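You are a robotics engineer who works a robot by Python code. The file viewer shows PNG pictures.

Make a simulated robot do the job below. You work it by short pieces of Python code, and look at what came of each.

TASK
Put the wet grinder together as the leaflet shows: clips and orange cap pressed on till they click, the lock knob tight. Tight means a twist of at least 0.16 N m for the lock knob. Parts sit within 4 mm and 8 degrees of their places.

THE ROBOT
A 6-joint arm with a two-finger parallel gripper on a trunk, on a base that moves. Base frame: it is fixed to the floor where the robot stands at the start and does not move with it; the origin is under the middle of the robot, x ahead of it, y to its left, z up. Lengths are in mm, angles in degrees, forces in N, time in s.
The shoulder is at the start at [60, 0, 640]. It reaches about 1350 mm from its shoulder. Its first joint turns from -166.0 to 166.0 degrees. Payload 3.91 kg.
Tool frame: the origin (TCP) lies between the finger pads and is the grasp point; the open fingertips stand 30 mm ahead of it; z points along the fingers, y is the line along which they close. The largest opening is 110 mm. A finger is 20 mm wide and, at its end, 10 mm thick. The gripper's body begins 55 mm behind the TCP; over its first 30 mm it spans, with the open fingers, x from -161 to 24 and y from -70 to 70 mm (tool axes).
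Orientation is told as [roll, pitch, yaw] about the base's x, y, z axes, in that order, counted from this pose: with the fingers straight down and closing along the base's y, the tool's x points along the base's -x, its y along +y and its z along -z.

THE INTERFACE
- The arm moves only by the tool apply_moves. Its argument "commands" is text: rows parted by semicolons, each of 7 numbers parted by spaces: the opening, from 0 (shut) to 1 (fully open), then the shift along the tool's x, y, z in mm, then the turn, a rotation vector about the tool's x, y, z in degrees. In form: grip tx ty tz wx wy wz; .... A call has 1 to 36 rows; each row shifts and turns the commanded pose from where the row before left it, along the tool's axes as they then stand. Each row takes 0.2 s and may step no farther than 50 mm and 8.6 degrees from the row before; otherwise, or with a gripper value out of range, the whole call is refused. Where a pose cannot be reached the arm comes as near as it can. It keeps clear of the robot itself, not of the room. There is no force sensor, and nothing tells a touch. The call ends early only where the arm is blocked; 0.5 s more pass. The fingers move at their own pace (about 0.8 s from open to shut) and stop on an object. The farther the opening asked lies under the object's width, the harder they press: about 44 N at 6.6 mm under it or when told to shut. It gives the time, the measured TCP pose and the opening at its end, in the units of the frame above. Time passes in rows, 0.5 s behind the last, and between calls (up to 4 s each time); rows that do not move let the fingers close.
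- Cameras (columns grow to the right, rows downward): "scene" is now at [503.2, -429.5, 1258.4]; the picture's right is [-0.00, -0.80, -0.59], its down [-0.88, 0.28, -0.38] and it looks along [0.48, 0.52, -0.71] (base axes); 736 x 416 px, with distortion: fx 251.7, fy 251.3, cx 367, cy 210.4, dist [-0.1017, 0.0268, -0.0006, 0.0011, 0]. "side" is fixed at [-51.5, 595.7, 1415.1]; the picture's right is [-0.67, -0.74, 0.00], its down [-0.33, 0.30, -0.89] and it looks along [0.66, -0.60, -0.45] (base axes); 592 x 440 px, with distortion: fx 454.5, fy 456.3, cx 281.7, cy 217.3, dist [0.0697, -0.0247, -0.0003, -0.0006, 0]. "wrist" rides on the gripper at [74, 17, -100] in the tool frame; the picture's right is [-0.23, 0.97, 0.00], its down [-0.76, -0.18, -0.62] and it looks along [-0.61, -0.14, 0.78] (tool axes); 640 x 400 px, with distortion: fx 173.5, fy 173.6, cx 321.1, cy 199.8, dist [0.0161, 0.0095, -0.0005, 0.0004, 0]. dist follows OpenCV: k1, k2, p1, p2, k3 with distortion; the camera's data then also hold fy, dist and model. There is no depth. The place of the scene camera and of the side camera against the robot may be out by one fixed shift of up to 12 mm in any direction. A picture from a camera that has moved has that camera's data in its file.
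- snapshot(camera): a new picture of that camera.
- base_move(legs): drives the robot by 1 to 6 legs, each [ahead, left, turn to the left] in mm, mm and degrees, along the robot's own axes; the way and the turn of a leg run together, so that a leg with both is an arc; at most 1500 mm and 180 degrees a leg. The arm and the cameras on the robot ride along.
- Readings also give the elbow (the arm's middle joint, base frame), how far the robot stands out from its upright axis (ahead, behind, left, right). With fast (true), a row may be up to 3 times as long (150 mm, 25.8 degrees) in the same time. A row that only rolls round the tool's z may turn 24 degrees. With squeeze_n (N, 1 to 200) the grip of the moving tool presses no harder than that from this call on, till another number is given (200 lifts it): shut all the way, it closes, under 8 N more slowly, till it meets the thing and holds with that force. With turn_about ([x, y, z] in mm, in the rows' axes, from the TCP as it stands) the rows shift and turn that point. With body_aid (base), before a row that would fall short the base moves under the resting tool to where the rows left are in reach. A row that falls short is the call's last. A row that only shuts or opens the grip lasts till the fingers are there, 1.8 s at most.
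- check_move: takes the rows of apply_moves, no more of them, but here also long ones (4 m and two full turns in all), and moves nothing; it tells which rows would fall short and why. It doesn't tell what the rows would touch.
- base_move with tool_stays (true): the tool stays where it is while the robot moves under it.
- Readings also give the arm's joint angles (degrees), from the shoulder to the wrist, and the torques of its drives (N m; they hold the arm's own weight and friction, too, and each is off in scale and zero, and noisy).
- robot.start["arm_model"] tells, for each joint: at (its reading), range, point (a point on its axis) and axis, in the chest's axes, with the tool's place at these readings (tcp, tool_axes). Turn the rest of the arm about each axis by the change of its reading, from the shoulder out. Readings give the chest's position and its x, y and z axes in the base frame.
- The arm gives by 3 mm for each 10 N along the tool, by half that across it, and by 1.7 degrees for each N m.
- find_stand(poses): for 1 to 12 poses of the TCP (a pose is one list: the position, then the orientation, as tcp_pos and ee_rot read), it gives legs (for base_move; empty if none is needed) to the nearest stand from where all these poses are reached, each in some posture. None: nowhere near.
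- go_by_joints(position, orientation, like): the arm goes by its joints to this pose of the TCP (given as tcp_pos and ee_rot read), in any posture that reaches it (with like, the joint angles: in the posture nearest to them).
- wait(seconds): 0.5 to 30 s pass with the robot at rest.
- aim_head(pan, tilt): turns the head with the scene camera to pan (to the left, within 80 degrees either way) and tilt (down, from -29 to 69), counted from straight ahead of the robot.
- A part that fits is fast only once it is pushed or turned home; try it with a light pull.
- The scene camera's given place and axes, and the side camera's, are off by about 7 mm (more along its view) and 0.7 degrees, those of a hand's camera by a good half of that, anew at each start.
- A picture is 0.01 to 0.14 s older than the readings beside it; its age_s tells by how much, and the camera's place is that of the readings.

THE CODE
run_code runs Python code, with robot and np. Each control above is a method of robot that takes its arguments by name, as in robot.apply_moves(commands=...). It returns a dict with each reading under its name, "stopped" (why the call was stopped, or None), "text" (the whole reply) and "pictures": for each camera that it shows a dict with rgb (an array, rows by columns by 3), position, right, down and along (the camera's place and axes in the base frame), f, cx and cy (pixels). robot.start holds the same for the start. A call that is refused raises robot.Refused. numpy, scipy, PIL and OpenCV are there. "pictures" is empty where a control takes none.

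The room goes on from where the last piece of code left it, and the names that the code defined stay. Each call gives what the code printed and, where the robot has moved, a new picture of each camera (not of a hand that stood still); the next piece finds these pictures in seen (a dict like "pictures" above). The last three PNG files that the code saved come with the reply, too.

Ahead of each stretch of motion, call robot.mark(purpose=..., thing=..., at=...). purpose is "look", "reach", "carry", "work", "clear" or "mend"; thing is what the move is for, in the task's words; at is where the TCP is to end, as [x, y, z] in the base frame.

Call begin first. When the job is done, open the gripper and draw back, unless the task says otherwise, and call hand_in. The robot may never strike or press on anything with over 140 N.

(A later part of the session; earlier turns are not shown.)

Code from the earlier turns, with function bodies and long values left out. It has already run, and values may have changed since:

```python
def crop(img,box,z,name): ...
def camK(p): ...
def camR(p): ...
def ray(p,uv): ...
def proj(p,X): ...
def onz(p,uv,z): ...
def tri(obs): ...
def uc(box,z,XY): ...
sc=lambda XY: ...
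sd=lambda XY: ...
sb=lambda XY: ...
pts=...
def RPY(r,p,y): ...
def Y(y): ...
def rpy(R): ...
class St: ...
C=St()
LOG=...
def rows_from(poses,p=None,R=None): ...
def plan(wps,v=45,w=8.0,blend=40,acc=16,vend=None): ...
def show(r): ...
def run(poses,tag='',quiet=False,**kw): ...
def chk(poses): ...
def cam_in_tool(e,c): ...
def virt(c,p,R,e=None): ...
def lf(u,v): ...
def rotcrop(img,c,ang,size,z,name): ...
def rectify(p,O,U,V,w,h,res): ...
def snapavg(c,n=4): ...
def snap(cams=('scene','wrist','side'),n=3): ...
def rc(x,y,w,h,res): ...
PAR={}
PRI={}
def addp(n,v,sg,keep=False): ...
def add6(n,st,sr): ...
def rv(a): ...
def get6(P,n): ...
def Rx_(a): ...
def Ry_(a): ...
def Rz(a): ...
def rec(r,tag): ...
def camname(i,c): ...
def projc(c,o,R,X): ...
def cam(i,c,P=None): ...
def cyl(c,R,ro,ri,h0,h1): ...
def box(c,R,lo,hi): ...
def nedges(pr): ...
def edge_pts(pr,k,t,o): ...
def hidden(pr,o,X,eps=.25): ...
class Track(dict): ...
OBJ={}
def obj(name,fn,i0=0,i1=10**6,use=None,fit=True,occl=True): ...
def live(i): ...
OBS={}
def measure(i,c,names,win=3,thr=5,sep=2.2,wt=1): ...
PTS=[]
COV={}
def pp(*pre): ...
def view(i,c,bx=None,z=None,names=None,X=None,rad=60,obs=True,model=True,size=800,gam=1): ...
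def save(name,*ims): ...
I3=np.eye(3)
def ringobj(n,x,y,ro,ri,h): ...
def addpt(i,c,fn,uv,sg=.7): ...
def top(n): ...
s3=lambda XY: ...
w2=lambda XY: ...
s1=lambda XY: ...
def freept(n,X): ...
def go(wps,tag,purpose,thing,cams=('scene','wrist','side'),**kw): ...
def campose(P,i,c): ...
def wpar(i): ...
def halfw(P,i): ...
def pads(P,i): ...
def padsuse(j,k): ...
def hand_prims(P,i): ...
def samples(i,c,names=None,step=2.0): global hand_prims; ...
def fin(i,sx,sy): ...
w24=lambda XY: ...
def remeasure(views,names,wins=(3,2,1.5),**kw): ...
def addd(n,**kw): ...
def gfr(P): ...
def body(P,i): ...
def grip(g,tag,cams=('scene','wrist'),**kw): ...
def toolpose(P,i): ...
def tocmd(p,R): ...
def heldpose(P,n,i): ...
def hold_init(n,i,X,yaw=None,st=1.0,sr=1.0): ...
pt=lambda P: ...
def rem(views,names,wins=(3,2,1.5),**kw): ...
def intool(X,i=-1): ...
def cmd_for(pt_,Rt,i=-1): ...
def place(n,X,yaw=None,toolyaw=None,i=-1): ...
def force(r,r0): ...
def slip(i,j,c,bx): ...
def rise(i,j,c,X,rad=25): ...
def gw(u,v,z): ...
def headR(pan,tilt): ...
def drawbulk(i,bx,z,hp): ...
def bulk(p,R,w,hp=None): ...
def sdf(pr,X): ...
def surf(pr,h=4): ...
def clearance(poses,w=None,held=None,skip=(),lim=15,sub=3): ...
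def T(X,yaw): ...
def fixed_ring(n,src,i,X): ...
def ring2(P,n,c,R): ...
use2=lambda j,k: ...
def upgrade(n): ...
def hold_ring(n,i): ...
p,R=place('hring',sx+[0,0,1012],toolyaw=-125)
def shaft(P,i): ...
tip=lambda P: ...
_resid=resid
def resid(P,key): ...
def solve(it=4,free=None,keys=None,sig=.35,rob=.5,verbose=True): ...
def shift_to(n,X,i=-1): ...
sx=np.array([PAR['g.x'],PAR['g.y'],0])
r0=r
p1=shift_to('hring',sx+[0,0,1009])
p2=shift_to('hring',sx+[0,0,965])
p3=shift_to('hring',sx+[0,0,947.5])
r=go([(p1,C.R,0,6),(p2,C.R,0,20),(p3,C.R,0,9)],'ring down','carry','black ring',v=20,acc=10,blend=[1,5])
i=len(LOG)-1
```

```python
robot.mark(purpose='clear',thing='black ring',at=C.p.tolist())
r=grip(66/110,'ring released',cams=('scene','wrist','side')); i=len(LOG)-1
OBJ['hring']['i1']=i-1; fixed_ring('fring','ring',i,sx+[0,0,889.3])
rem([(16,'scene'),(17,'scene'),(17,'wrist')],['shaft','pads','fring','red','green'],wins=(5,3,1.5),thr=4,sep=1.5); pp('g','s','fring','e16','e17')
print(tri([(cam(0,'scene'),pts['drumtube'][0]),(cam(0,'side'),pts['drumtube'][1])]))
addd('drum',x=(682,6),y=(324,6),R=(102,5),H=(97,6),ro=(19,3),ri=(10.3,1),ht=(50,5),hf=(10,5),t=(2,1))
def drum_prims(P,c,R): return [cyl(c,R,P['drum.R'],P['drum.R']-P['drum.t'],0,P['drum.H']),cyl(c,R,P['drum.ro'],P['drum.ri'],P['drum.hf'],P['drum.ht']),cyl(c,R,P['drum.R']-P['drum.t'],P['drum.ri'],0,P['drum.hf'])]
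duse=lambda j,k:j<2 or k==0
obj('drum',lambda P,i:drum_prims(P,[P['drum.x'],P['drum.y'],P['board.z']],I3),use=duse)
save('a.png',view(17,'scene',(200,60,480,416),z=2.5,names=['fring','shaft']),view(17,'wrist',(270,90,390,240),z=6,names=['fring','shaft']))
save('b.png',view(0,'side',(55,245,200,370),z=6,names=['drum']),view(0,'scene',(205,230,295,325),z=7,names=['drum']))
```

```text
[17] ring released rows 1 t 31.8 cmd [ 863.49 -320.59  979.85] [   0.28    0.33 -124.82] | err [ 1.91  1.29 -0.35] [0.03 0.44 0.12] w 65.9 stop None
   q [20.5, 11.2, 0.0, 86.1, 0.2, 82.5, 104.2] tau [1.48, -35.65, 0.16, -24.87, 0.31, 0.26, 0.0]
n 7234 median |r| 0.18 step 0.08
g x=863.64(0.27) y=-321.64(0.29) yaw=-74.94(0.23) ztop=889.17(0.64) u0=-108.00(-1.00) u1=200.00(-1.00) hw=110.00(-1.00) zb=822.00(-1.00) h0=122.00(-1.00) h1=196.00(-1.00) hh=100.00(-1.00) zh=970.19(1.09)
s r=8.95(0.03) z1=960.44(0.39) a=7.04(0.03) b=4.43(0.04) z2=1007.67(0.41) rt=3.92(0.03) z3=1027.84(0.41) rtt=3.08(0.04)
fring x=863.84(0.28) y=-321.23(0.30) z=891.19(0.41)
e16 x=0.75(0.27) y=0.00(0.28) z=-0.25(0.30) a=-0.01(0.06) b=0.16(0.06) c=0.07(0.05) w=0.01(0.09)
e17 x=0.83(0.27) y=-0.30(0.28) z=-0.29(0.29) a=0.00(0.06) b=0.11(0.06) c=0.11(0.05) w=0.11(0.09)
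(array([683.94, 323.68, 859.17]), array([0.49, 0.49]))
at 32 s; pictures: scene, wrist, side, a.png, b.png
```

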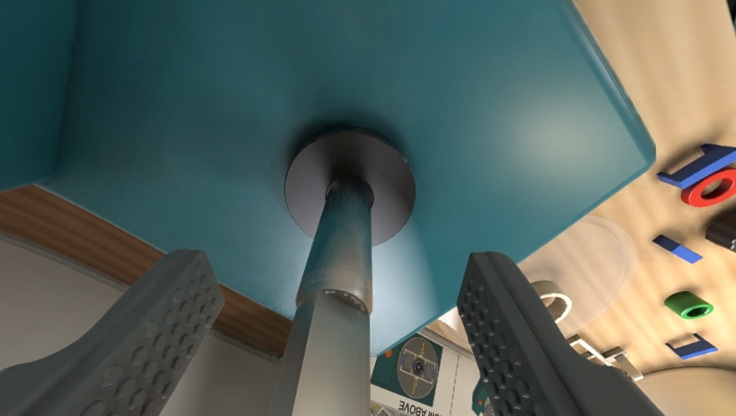

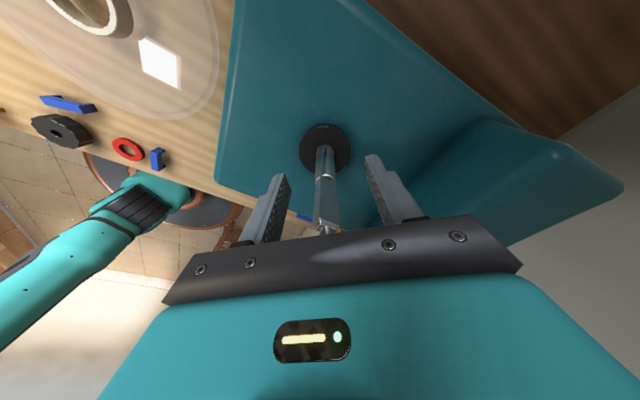

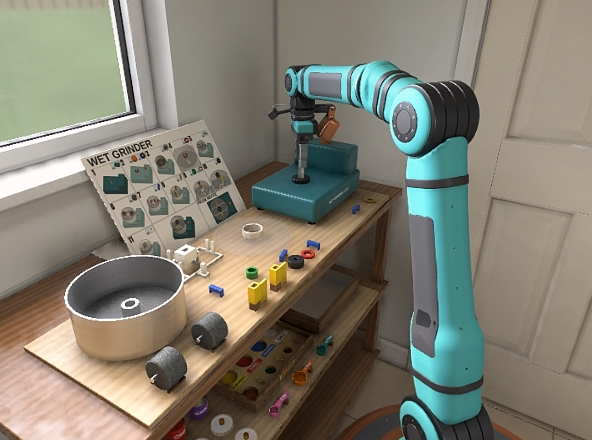

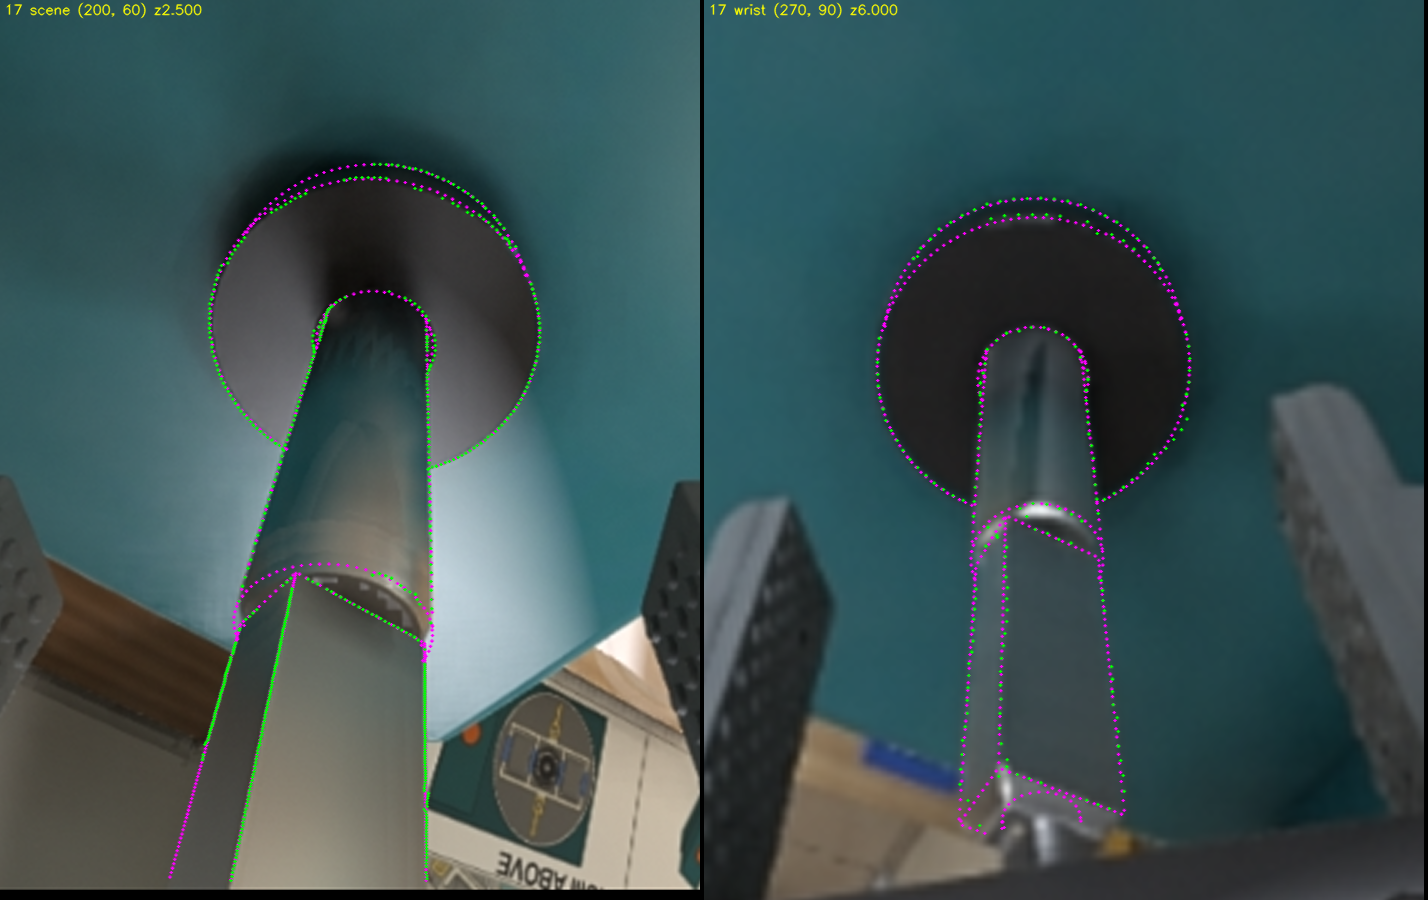

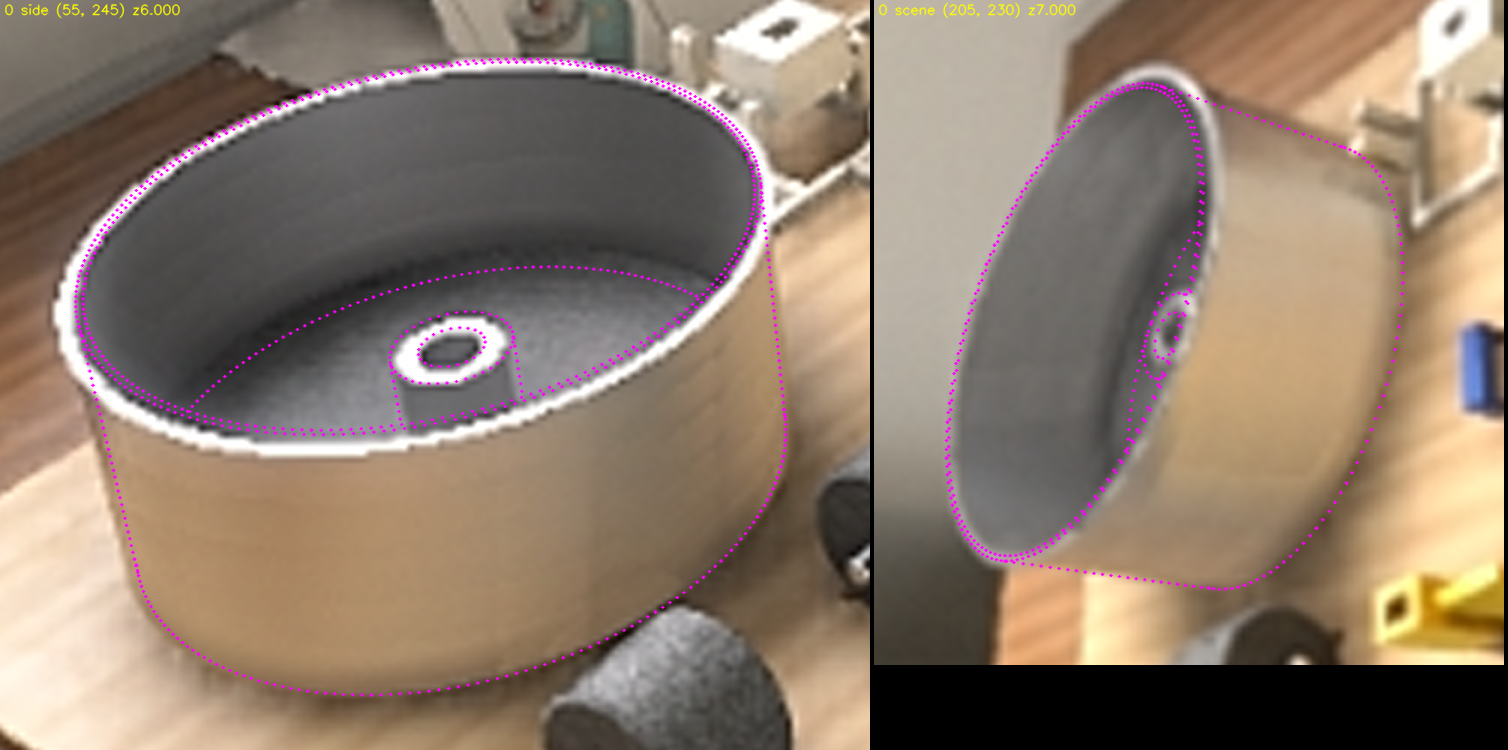

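```python
addp('g.ztop',891.2,0)
addd('drum',x=(683.5,3),y=(323.5,3),R=(104,3),H=(94,4),ro=(19,2),ri=(10,1),ht=(48,3),hf=(16,4),t=(3,1),Rr=(107,3))
def drum_prims(P,c,R): return [cyl(c,R,P['drum.Rr'],P['drum.R']-P['drum.t'],P['drum.H']-2,P['drum.H']),cyl(c,R,P['drum.ro'],P['drum.ri'],P['drum.hf'],P['drum.ht']),cyl(c,R,P['drum.R']-P['drum.t'],P['drum.ri'],0,P['drum.hf']),cyl(c,R,P['drum.R'],P['drum.R']-P['drum.t'],0,P['drum.H']-2)]
duse=lambda j,k:(j==0 and k<2) or j==1 or (j==2 and k==0) or (j==3 and k in(2,4,5))
obj('drum',lambda P,i:drum_prims(P,[P['drum.x'],P['drum.y'],P['board.z']],I3),use=duse)
g=54/110
wps=[(C.p+[0,0,105],C.R,66/110),(*T([720,190,1010],-80),g),(*T([683.5,323.5,990],-75),g),(*T([683.5,323.5,928],-75),g)]
res=clearance(plan(wps,blend=[40,60,35]))
assert all(v[0]>4 for v in res.values())
r=go(wps,'over drum','reach','drum',blend=[40,60,35]); i=len(LOG)-1
save('a.png',view(i,'scene',z=2.2,names=['drum','pads']));save('b.png',view(i,'wrist',z=2.4,names=['drum','pads']))
```

```text
clearance (22 rows): palm-shaft 9.3@0
[18] over drum rows 22 t 37.6 cmd [683.33 323.51 927.41] [  0.34  -0.11 -75.  ] | err [1.17 0.59 1.89] [ 0.22 -0.   -0.4 ] w 54.6 stop None
   q [-39.0, 3.5, 0.0, 101.1, -0.2, 74.9, 114.4] tau [1.37, -28.73, -0.19, -24.97, 0.32, 0.38, 0.08]
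at 38 s; pictures: scene, wrist, side, a.png, b.png
```

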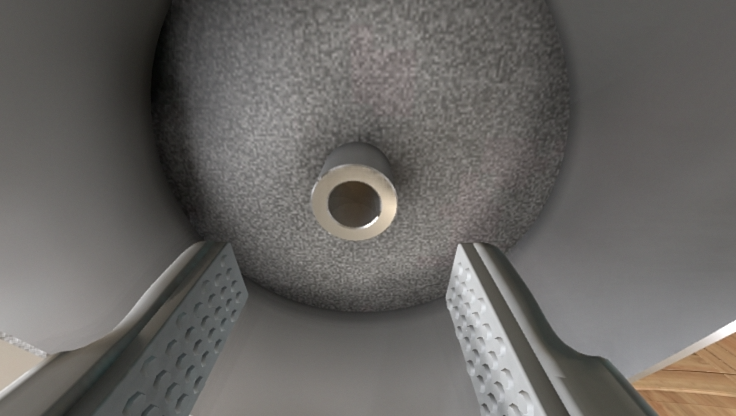

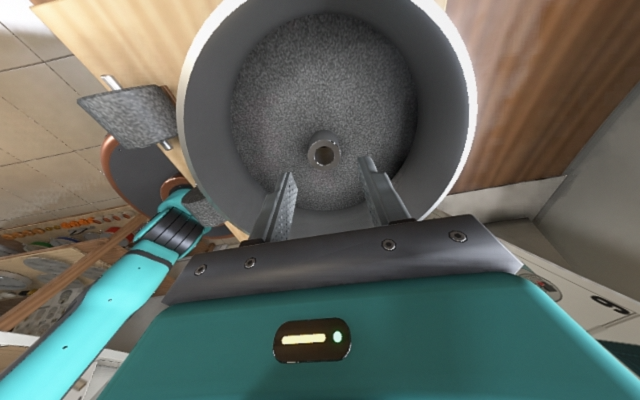

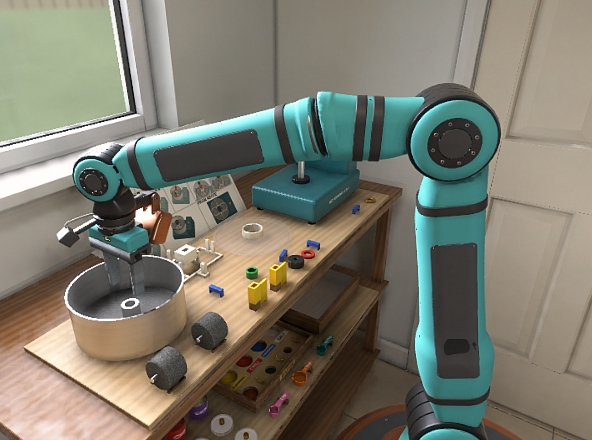

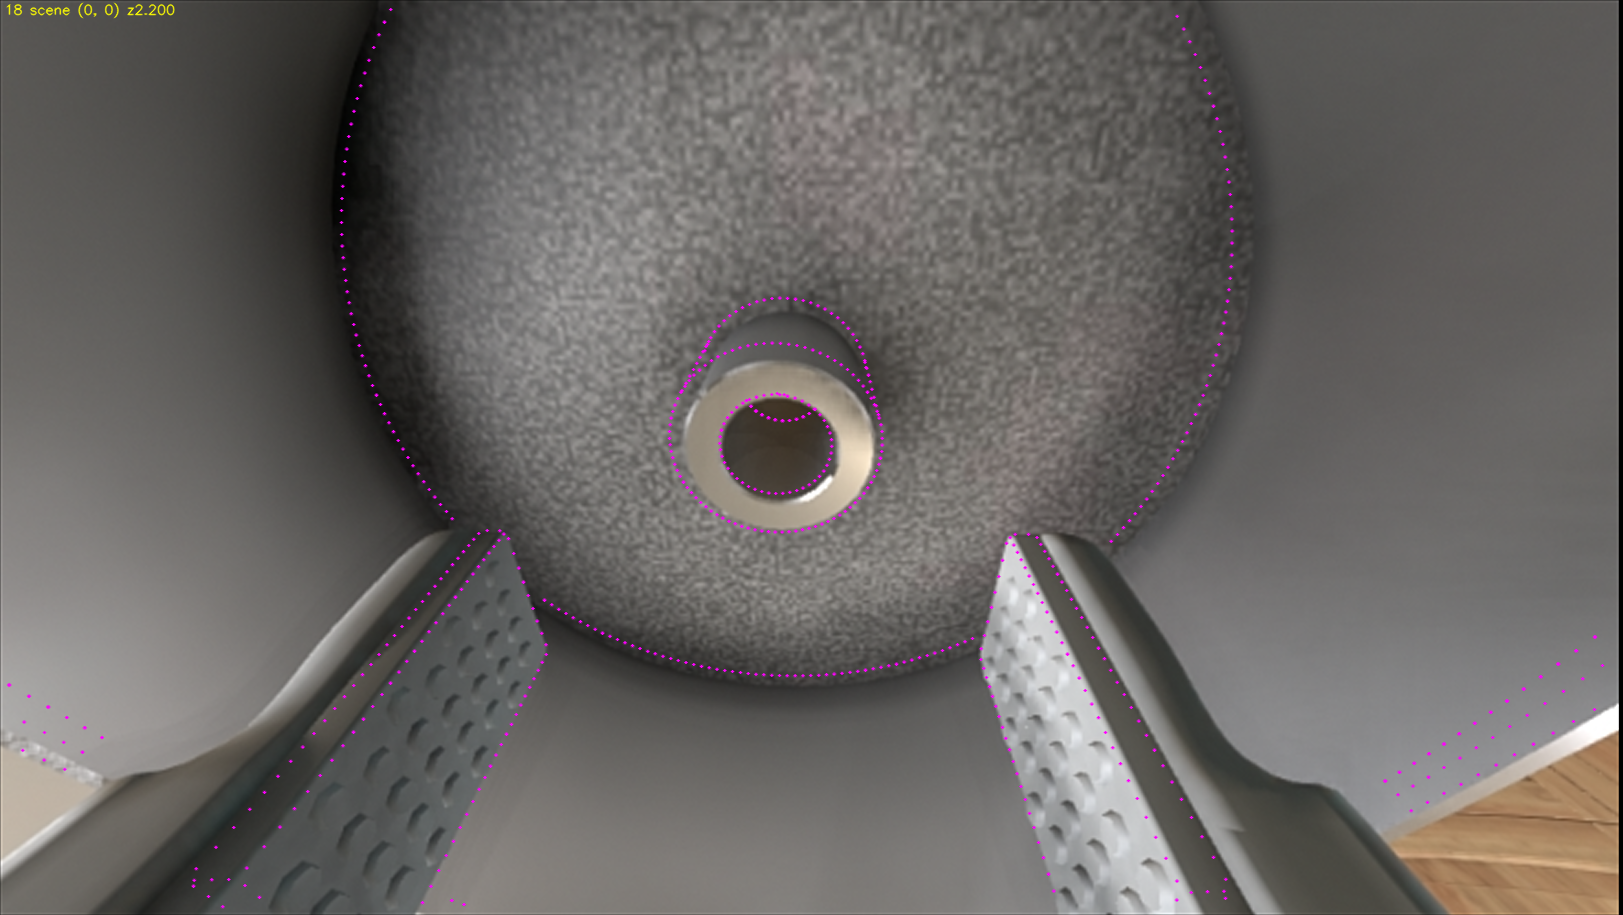

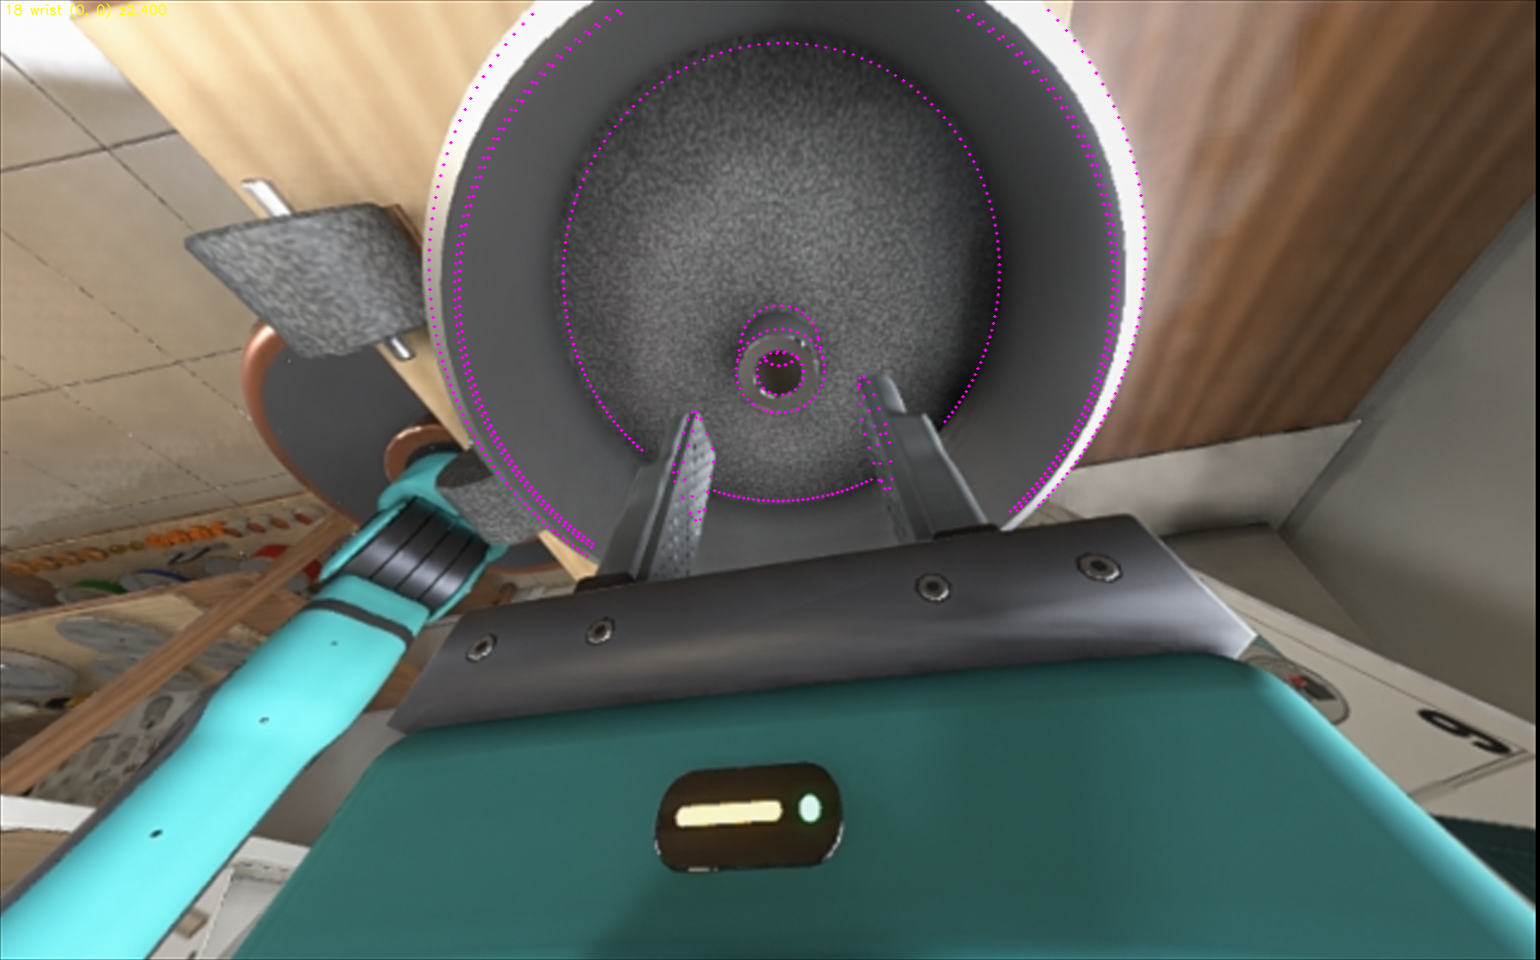

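```python
for k,v in dict(ro=16.5,ri=10.2,ht=50,R=106,t=2,Rr=108.5,H=95,hf=16).items(): PAR['drum.'+k]=v; PRI['drum.'+k]=(v,PRI['drum.'+k][1])
dt=lambda P:[P['drum.x'],P['drum.y'],P['board.z']+P['drum.ht']]
addpt(18,'scene',dt,s3((780,449)),.5);addpt(18,'wrist',dt,w24((779,373)),.5); solve(2)
rem([(18,'scene'),(18,'wrist'),(17,'side'),(0,'scene')],['drum','pads'],wins=(5,3,2,1.5),thr=4,sep=1.5); pp('drum','e18','board','W')
save('a.png',view(18,'scene',(290,120,420,260),z=6,names=['drum']),view(18,'wrist',(295,120,355,180),z=12,names=['drum']));save('b.png',view(18,'wrist',(160,0,500,260),z=4,names=['drum','pads']));save('c.png',view(17,'side',(55,245,200,370),z=7,names=['drum']))
```

```text
n 7234 median |r| 0.18 step 0.10
n 8525 median |r| 0.19 step 0.01
drum x=683.54(0.49) y=323.11(0.50) R=104.59(0.52) H=95.22(0.51) ro=17.02(0.05) ri=10.28(0.05) ht=48.54(0.52) hf=17.64(0.54) t=2.07(0.52) Rr=106.68(0.17)
e18 x=0.61(0.48) y=-0.76(0.49) z=-0.09(0.58) a=0.05(0.08) b=-0.15(0.06) c=-0.23(0.10) w=0.04(0.08)
board z=811.44(0.35)
W a=0.00(0.05) b=0.33(0.06)
at 38 s; pictures: a.png, b.png, c.png
```

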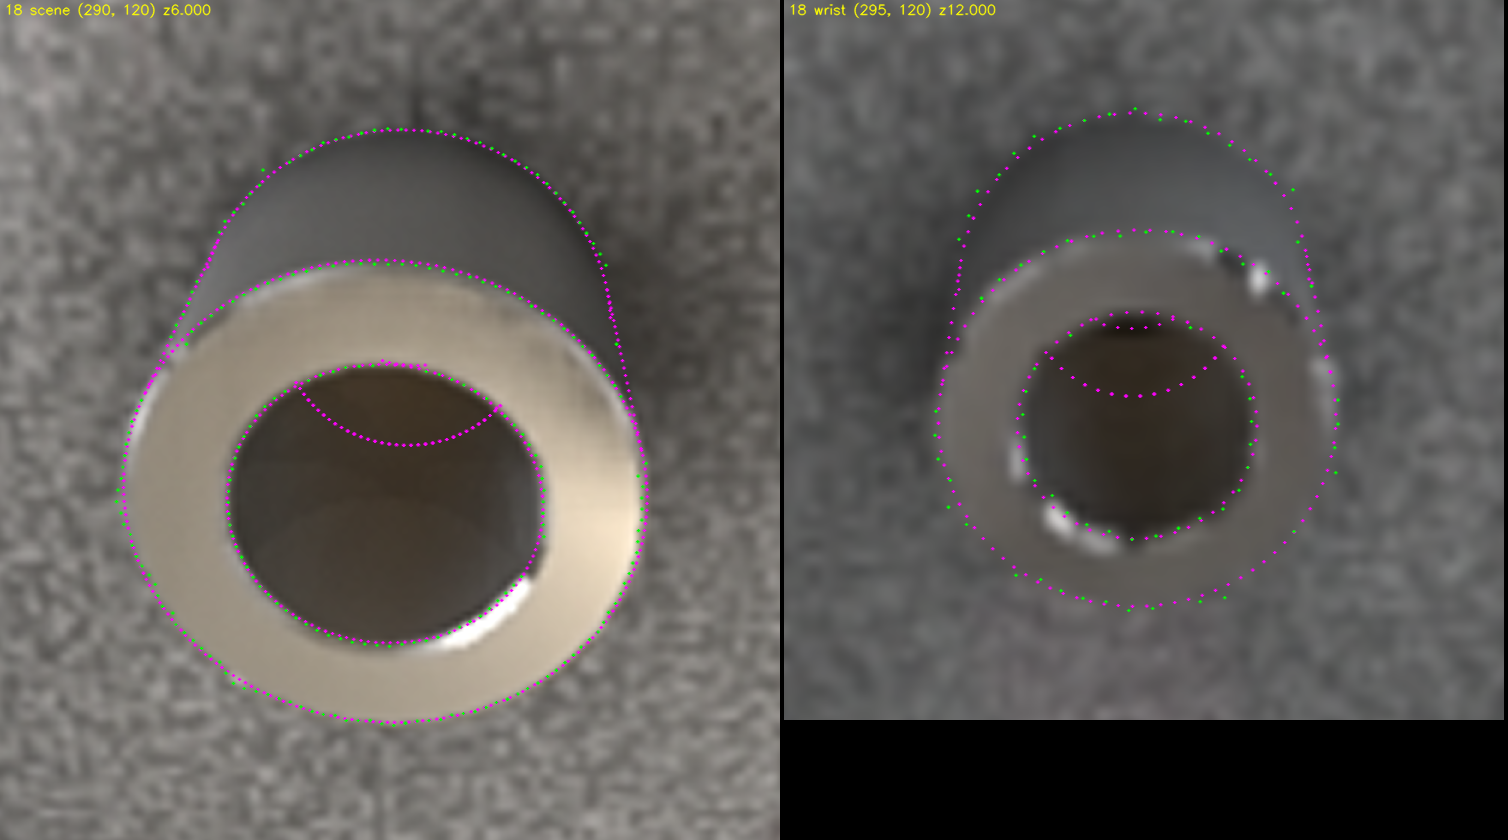

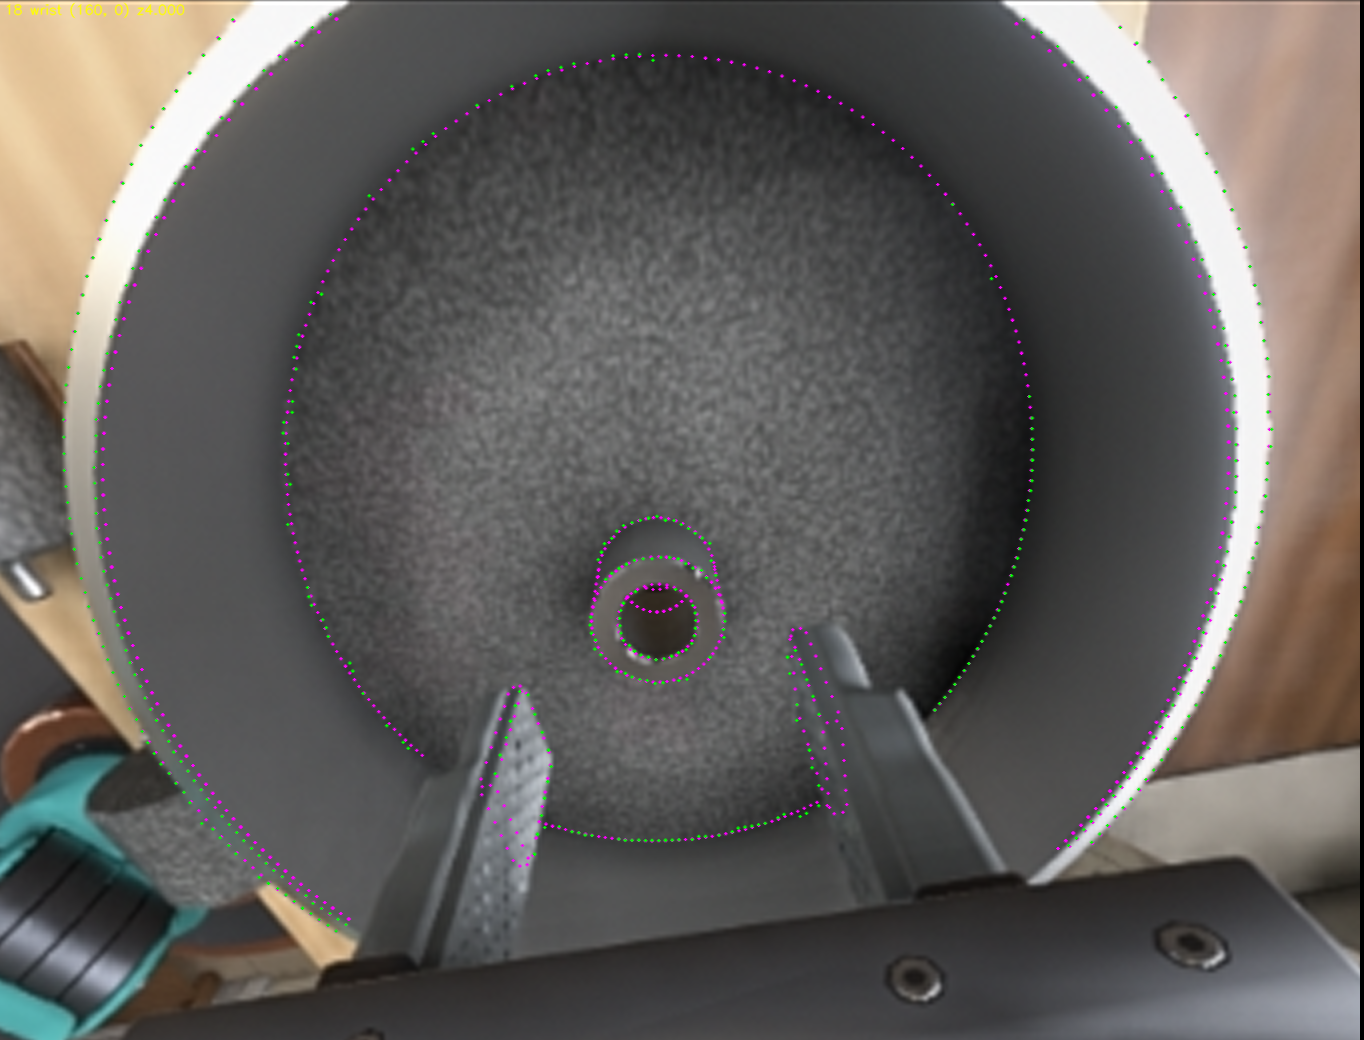

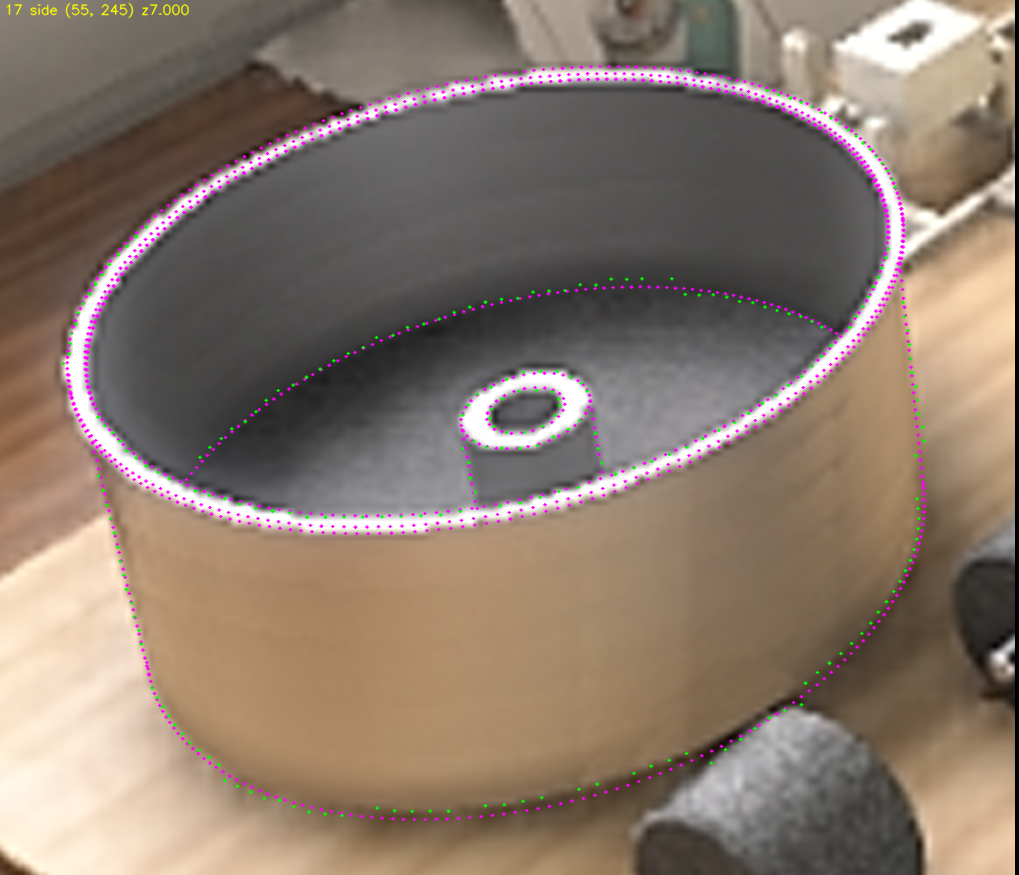

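```python
def reach_to(X,yaw,i=-1):
    """command for the true TCP at X, using the position error of entry i"""
    t,_=get6(PAR,LOG[i%len(LOG)]['pose']); return tocmd(np.array(X)-t,Y(yaw))
dc=np.array([PAR['drum.x'],PAR['drum.y'],PAR['board.z']]); gp=dc+[0,0,PAR['drum.ht']+19.7]
wps=[(*reach_to(gp,-75),46/110)]; clearance(plan(wps))
r=go(wps,'at drum','reach','drum',v=22,acc=10,cams=None); r0=r
r=grip(0,'drum gripped'); i=len(LOG)-1; assert 30<r['gripper_width']<36
OBJ['drum']['i1']=i; 
rem([(i,'scene'),(i,'wrist')],['drum','pads'],wins=(3,1.5),thr=4,sep=1.5)
hold_init('hdrum',i,[PAR['drum.x'],PAR['drum.y'],PAR['board.z']]); obj('hdrum',lambda P,k:drum_prims(P,*heldpose(P,'hdrum',k)),i0=i+1,use=duse); pp('hdrum')
sx=np.array([PAR['g.x'],PAR['g.y'],0])
wps=[(C.p+[0,0,110],C.R,0,22),(*T([790,-60,1114],-75),0),(*T(sx+[0,0,1114],-75),0)]
OBJ['hdrum']['i0']=i; res=clearance(plan(wps,v=38,acc=9,blend=[60,80]),w=33,held='hdrum',skip=('drum',)); OBJ['hdrum']['i0']=i+1
assert all(v[0]>5 for k,v in res.items() if k[1]!='board')
r=go(wps,'drum over shaft','carry','drum',v=38,acc=9,blend=[60,80]); i=len(LOG)-1
save('a.png',view(i,'scene',(200,100,480,416),z=3,names=['hdrum']),view(i,'side',(240,60,380,200),z=6,names=['hdrum','shaft']))
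```

```text
clearance (4 rows): finger-drum 5.6@3; head-drum 13.3@3
[19] at drum rows 5 t 39.3 cmd [683.05 323.87 879.36] [  0.32  -0.09 -75.  ] | err [0.95 1.43 0.74] [-0.14  0.09  0.1 ] w 45.6 stop None
   q [-39.1, 4.5, 0.0, 104.9, -0.2, 70.2, 114.2] tau [1.36, -29.12, -0.22, -25.23, 0.31, 0.36, 0.23]
[20] drum gripped rows 1 t 40.3 cmd [683.05 323.87 879.36] [  0.32  -0.09 -75.  ] | err [1.05 1.33 0.64] [-0.16  0.18  0.1 ] w 33.9 stop None
   q [-39.1, 4.6, 0.0, 104.9, -0.1, 70.3, 114.1] tau [2.34, -29.21, 0.27, -23.83, -0.2, -0.3, 0.31]
n 9392 median |r| 0.19 step 0.04
hdrum x=-0.49(-1.00) y=0.00(-1.00) z=67.91(-1.00) a=-0.01(-1.00) b=0.12(-1.00) c=0.00(-1.00)
clearance (26 rows): held-board 2.2@0
[21] drum over shaft rows 26 t 46.7 cmd [ 862.2  -321.67 1114.6 ] [  0.31  -0.06 -75.  ] | err [ 0.5  -0.03 -1.2 ] [-0.1  0.2  0.1] w 33.9 stop None
   q [20.7, 11.9, 0.0, 70.9, 0.1, 96.8, 54.3] tau [0.36, -49.4, 0.19, -35.61, 0.3, 0.31, 0.09]
at 47 s; pictures: scene, wrist, side, a.png
```

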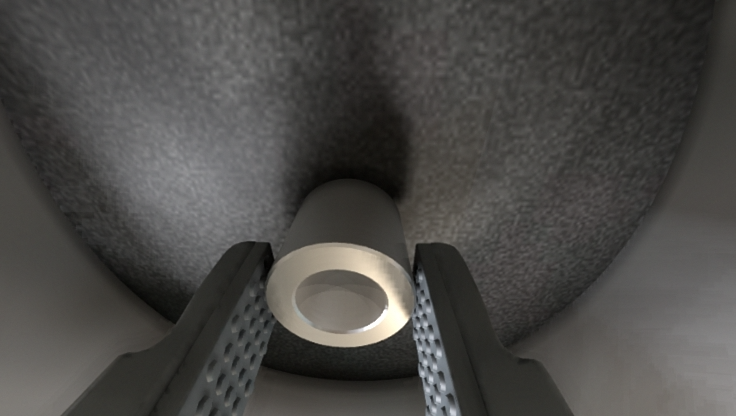

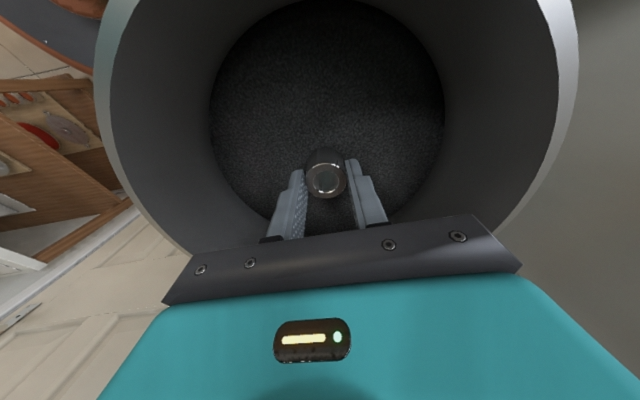

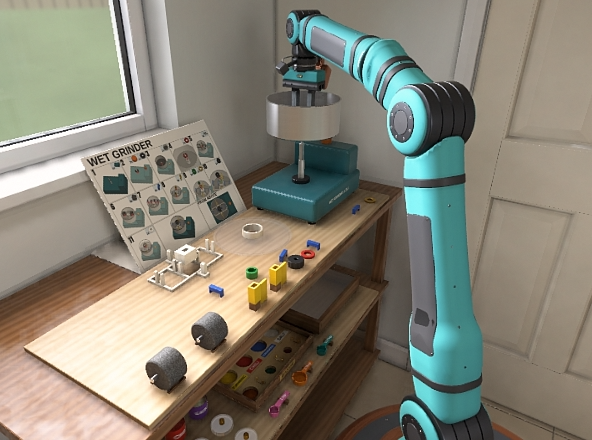

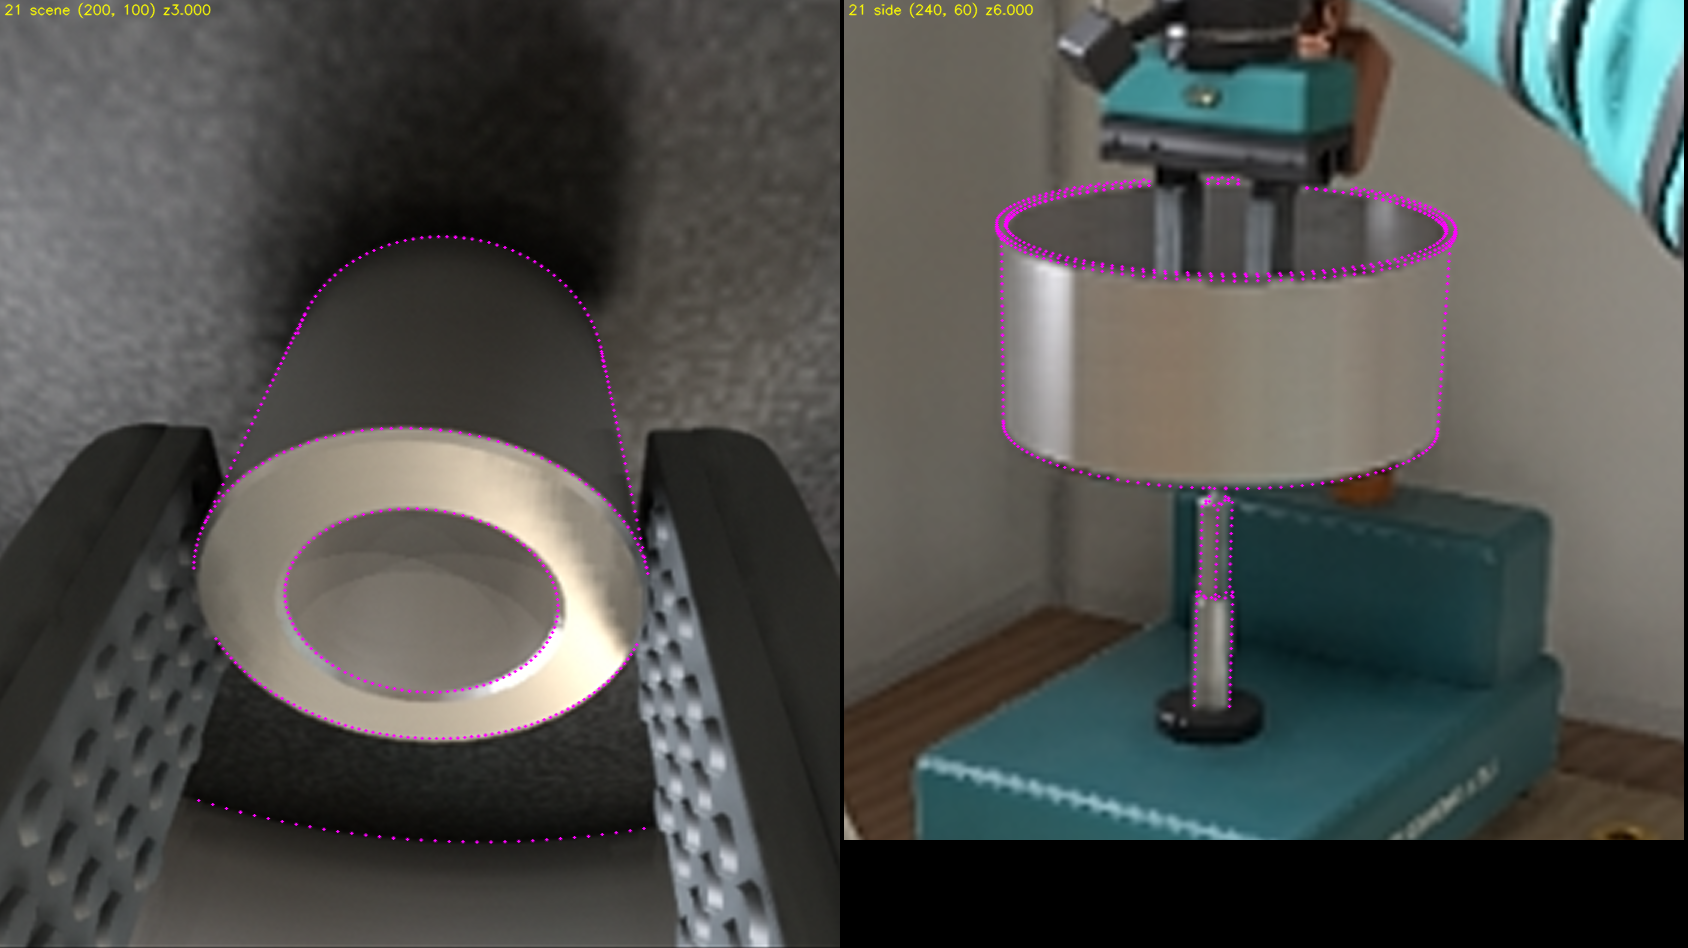

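```python
for k in 'xy': PRI['e21.'+k]=(0,1.2)
PRI['e21.z']=(-2,2)
rem([(21,'scene'),(21,'wrist')],['hdrum','pads'],wins=(3,1.5),thr=4,sep=1.5)
for w_ in(2,1.2):
    measure(21,'side',['hdrum','shaft','fring','fcap'],w_,thr=4,sep=1.5,wt=.6); measure(14,'side',['hring'],w_,thr=4,sep=1,wt=.6); solve(2)
pp('hdrum','e21','side'); print(resid(PAR,('rd',21))*[.6,.6,.6,.13,.13,.13]); c,R=heldpose(PAR,'hdrum',21); print(c-sx,R[:,2]*57.3)
for c_ in('scene','wrist'):
    print([ (cam_in_tool(LOG[k],c_)[0]).round(1).tolist() for k in (4,6,7,14,15,16,18,20,21)])
save('a.png',view(21,'side',(255,80,355,190),z=9,names=['hdrum','shaft','fring']))
```

```text
n 10370 median |r| 0.19 step 0.02
n 10510 median |r| 0.20 step 0.78
n 10511 median |r| 0.20 step 0.09
hdrum x=-0.51(0.08) y=0.06(0.03) z=67.78(0.41) a=-0.02(0.04) b=0.17(0.07) c=0.00(-1.00)
e21 x=-0.51(0.55) y=-1.56(0.54) z=-1.43(0.59) a=-0.05(0.10) b=0.04(0.10) c=0.08(0.10) w=-0.02(0.07)
side x=0.56(2.92) y=-2.23(2.00) z=-1.93(3.27) a=-0.45(0.11) b=-0.23(0.18) c=-0.13(0.11)
[ 0.3   0.32  0.52  0.11  0.07 -0.03]
[  -0.43   -2.09 1044.84] [ 0.04 -0.12 57.3 ]
[[-50.1, 0.2, -23.2], [-50.1, 0.3, -22.9], [-50.1, 0.8, -22.3], [-49.8, -1.3, -22.9], [-49.8, -0.3, -23.5], [-49.3, 0.2, -22.9], [-50.9, 0.5, -23.0], [-50.2, 0.7, -23.3], [-51.0, 0.4, -22.0]]
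[[75.1, 18.4, -101.8], [74.5, 16.4, -101.0], [76.0, 19.3, -101.6], [75.8, 16.2, -99.4], [76.7, 18.5, -100.4], [76.2, 18.2, -100.5], [73.6, 17.8, -101.6], [74.8, 17.4, -102.5], [74.0, 17.6, -100.8]]
at 47 s; pictures: a.png
```

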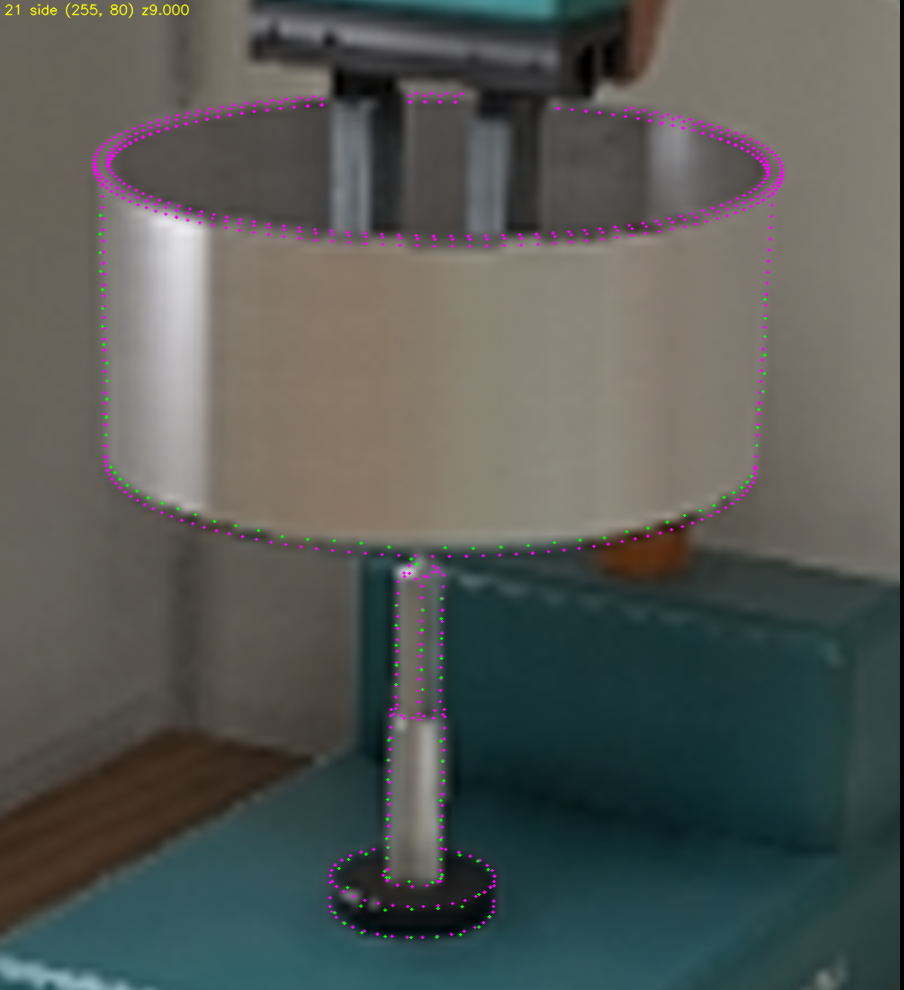

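```python
r0=LOG[21]['r']; cor=np.array([-.7,-.5,0])
p1=shift_to('hdrum',sx+[0,0,1020])+cor;p2=shift_to('hdrum',sx+[0,0,1000])+cor;p3=shift_to('hdrum',sx+[0,0,972])+cor
r=go([(p1,C.R,0,14),(p2,C.R,0,7),(p3,C.R,0,14)],'drum on flat','carry','drum',v=14,acc=6,blend=[5,5]); force(r,r0); i=len(LOG)-1
save('a.png',view(i,'scene',(260,220,420,380),z=5,names=['hdrum','shaft']),view(i,'wrist',(305,155,345,200),z=16,names=['hdrum','shaft']))
```

```text
[22] drum on flat rows 10 t 49.3 cmd [ 862.3  -320.05 1041.75] [  0.31  -0.06 -75.  ] | err [ 1.2   1.25 -0.05] [-0.12  0.29  0.1 ] w 33.9 stop None
   q [20.5, 10.9, 0.0, 79.9, 0.1, 88.9, 54.5] tau [2.21, -48.63, 0.37, -36.67, 0.2, 0.06, -0.03]
   force up: elbow -1.9 N, shoulder 1.1 N
at 49 s; pictures: scene, wrist, side, a.png
```

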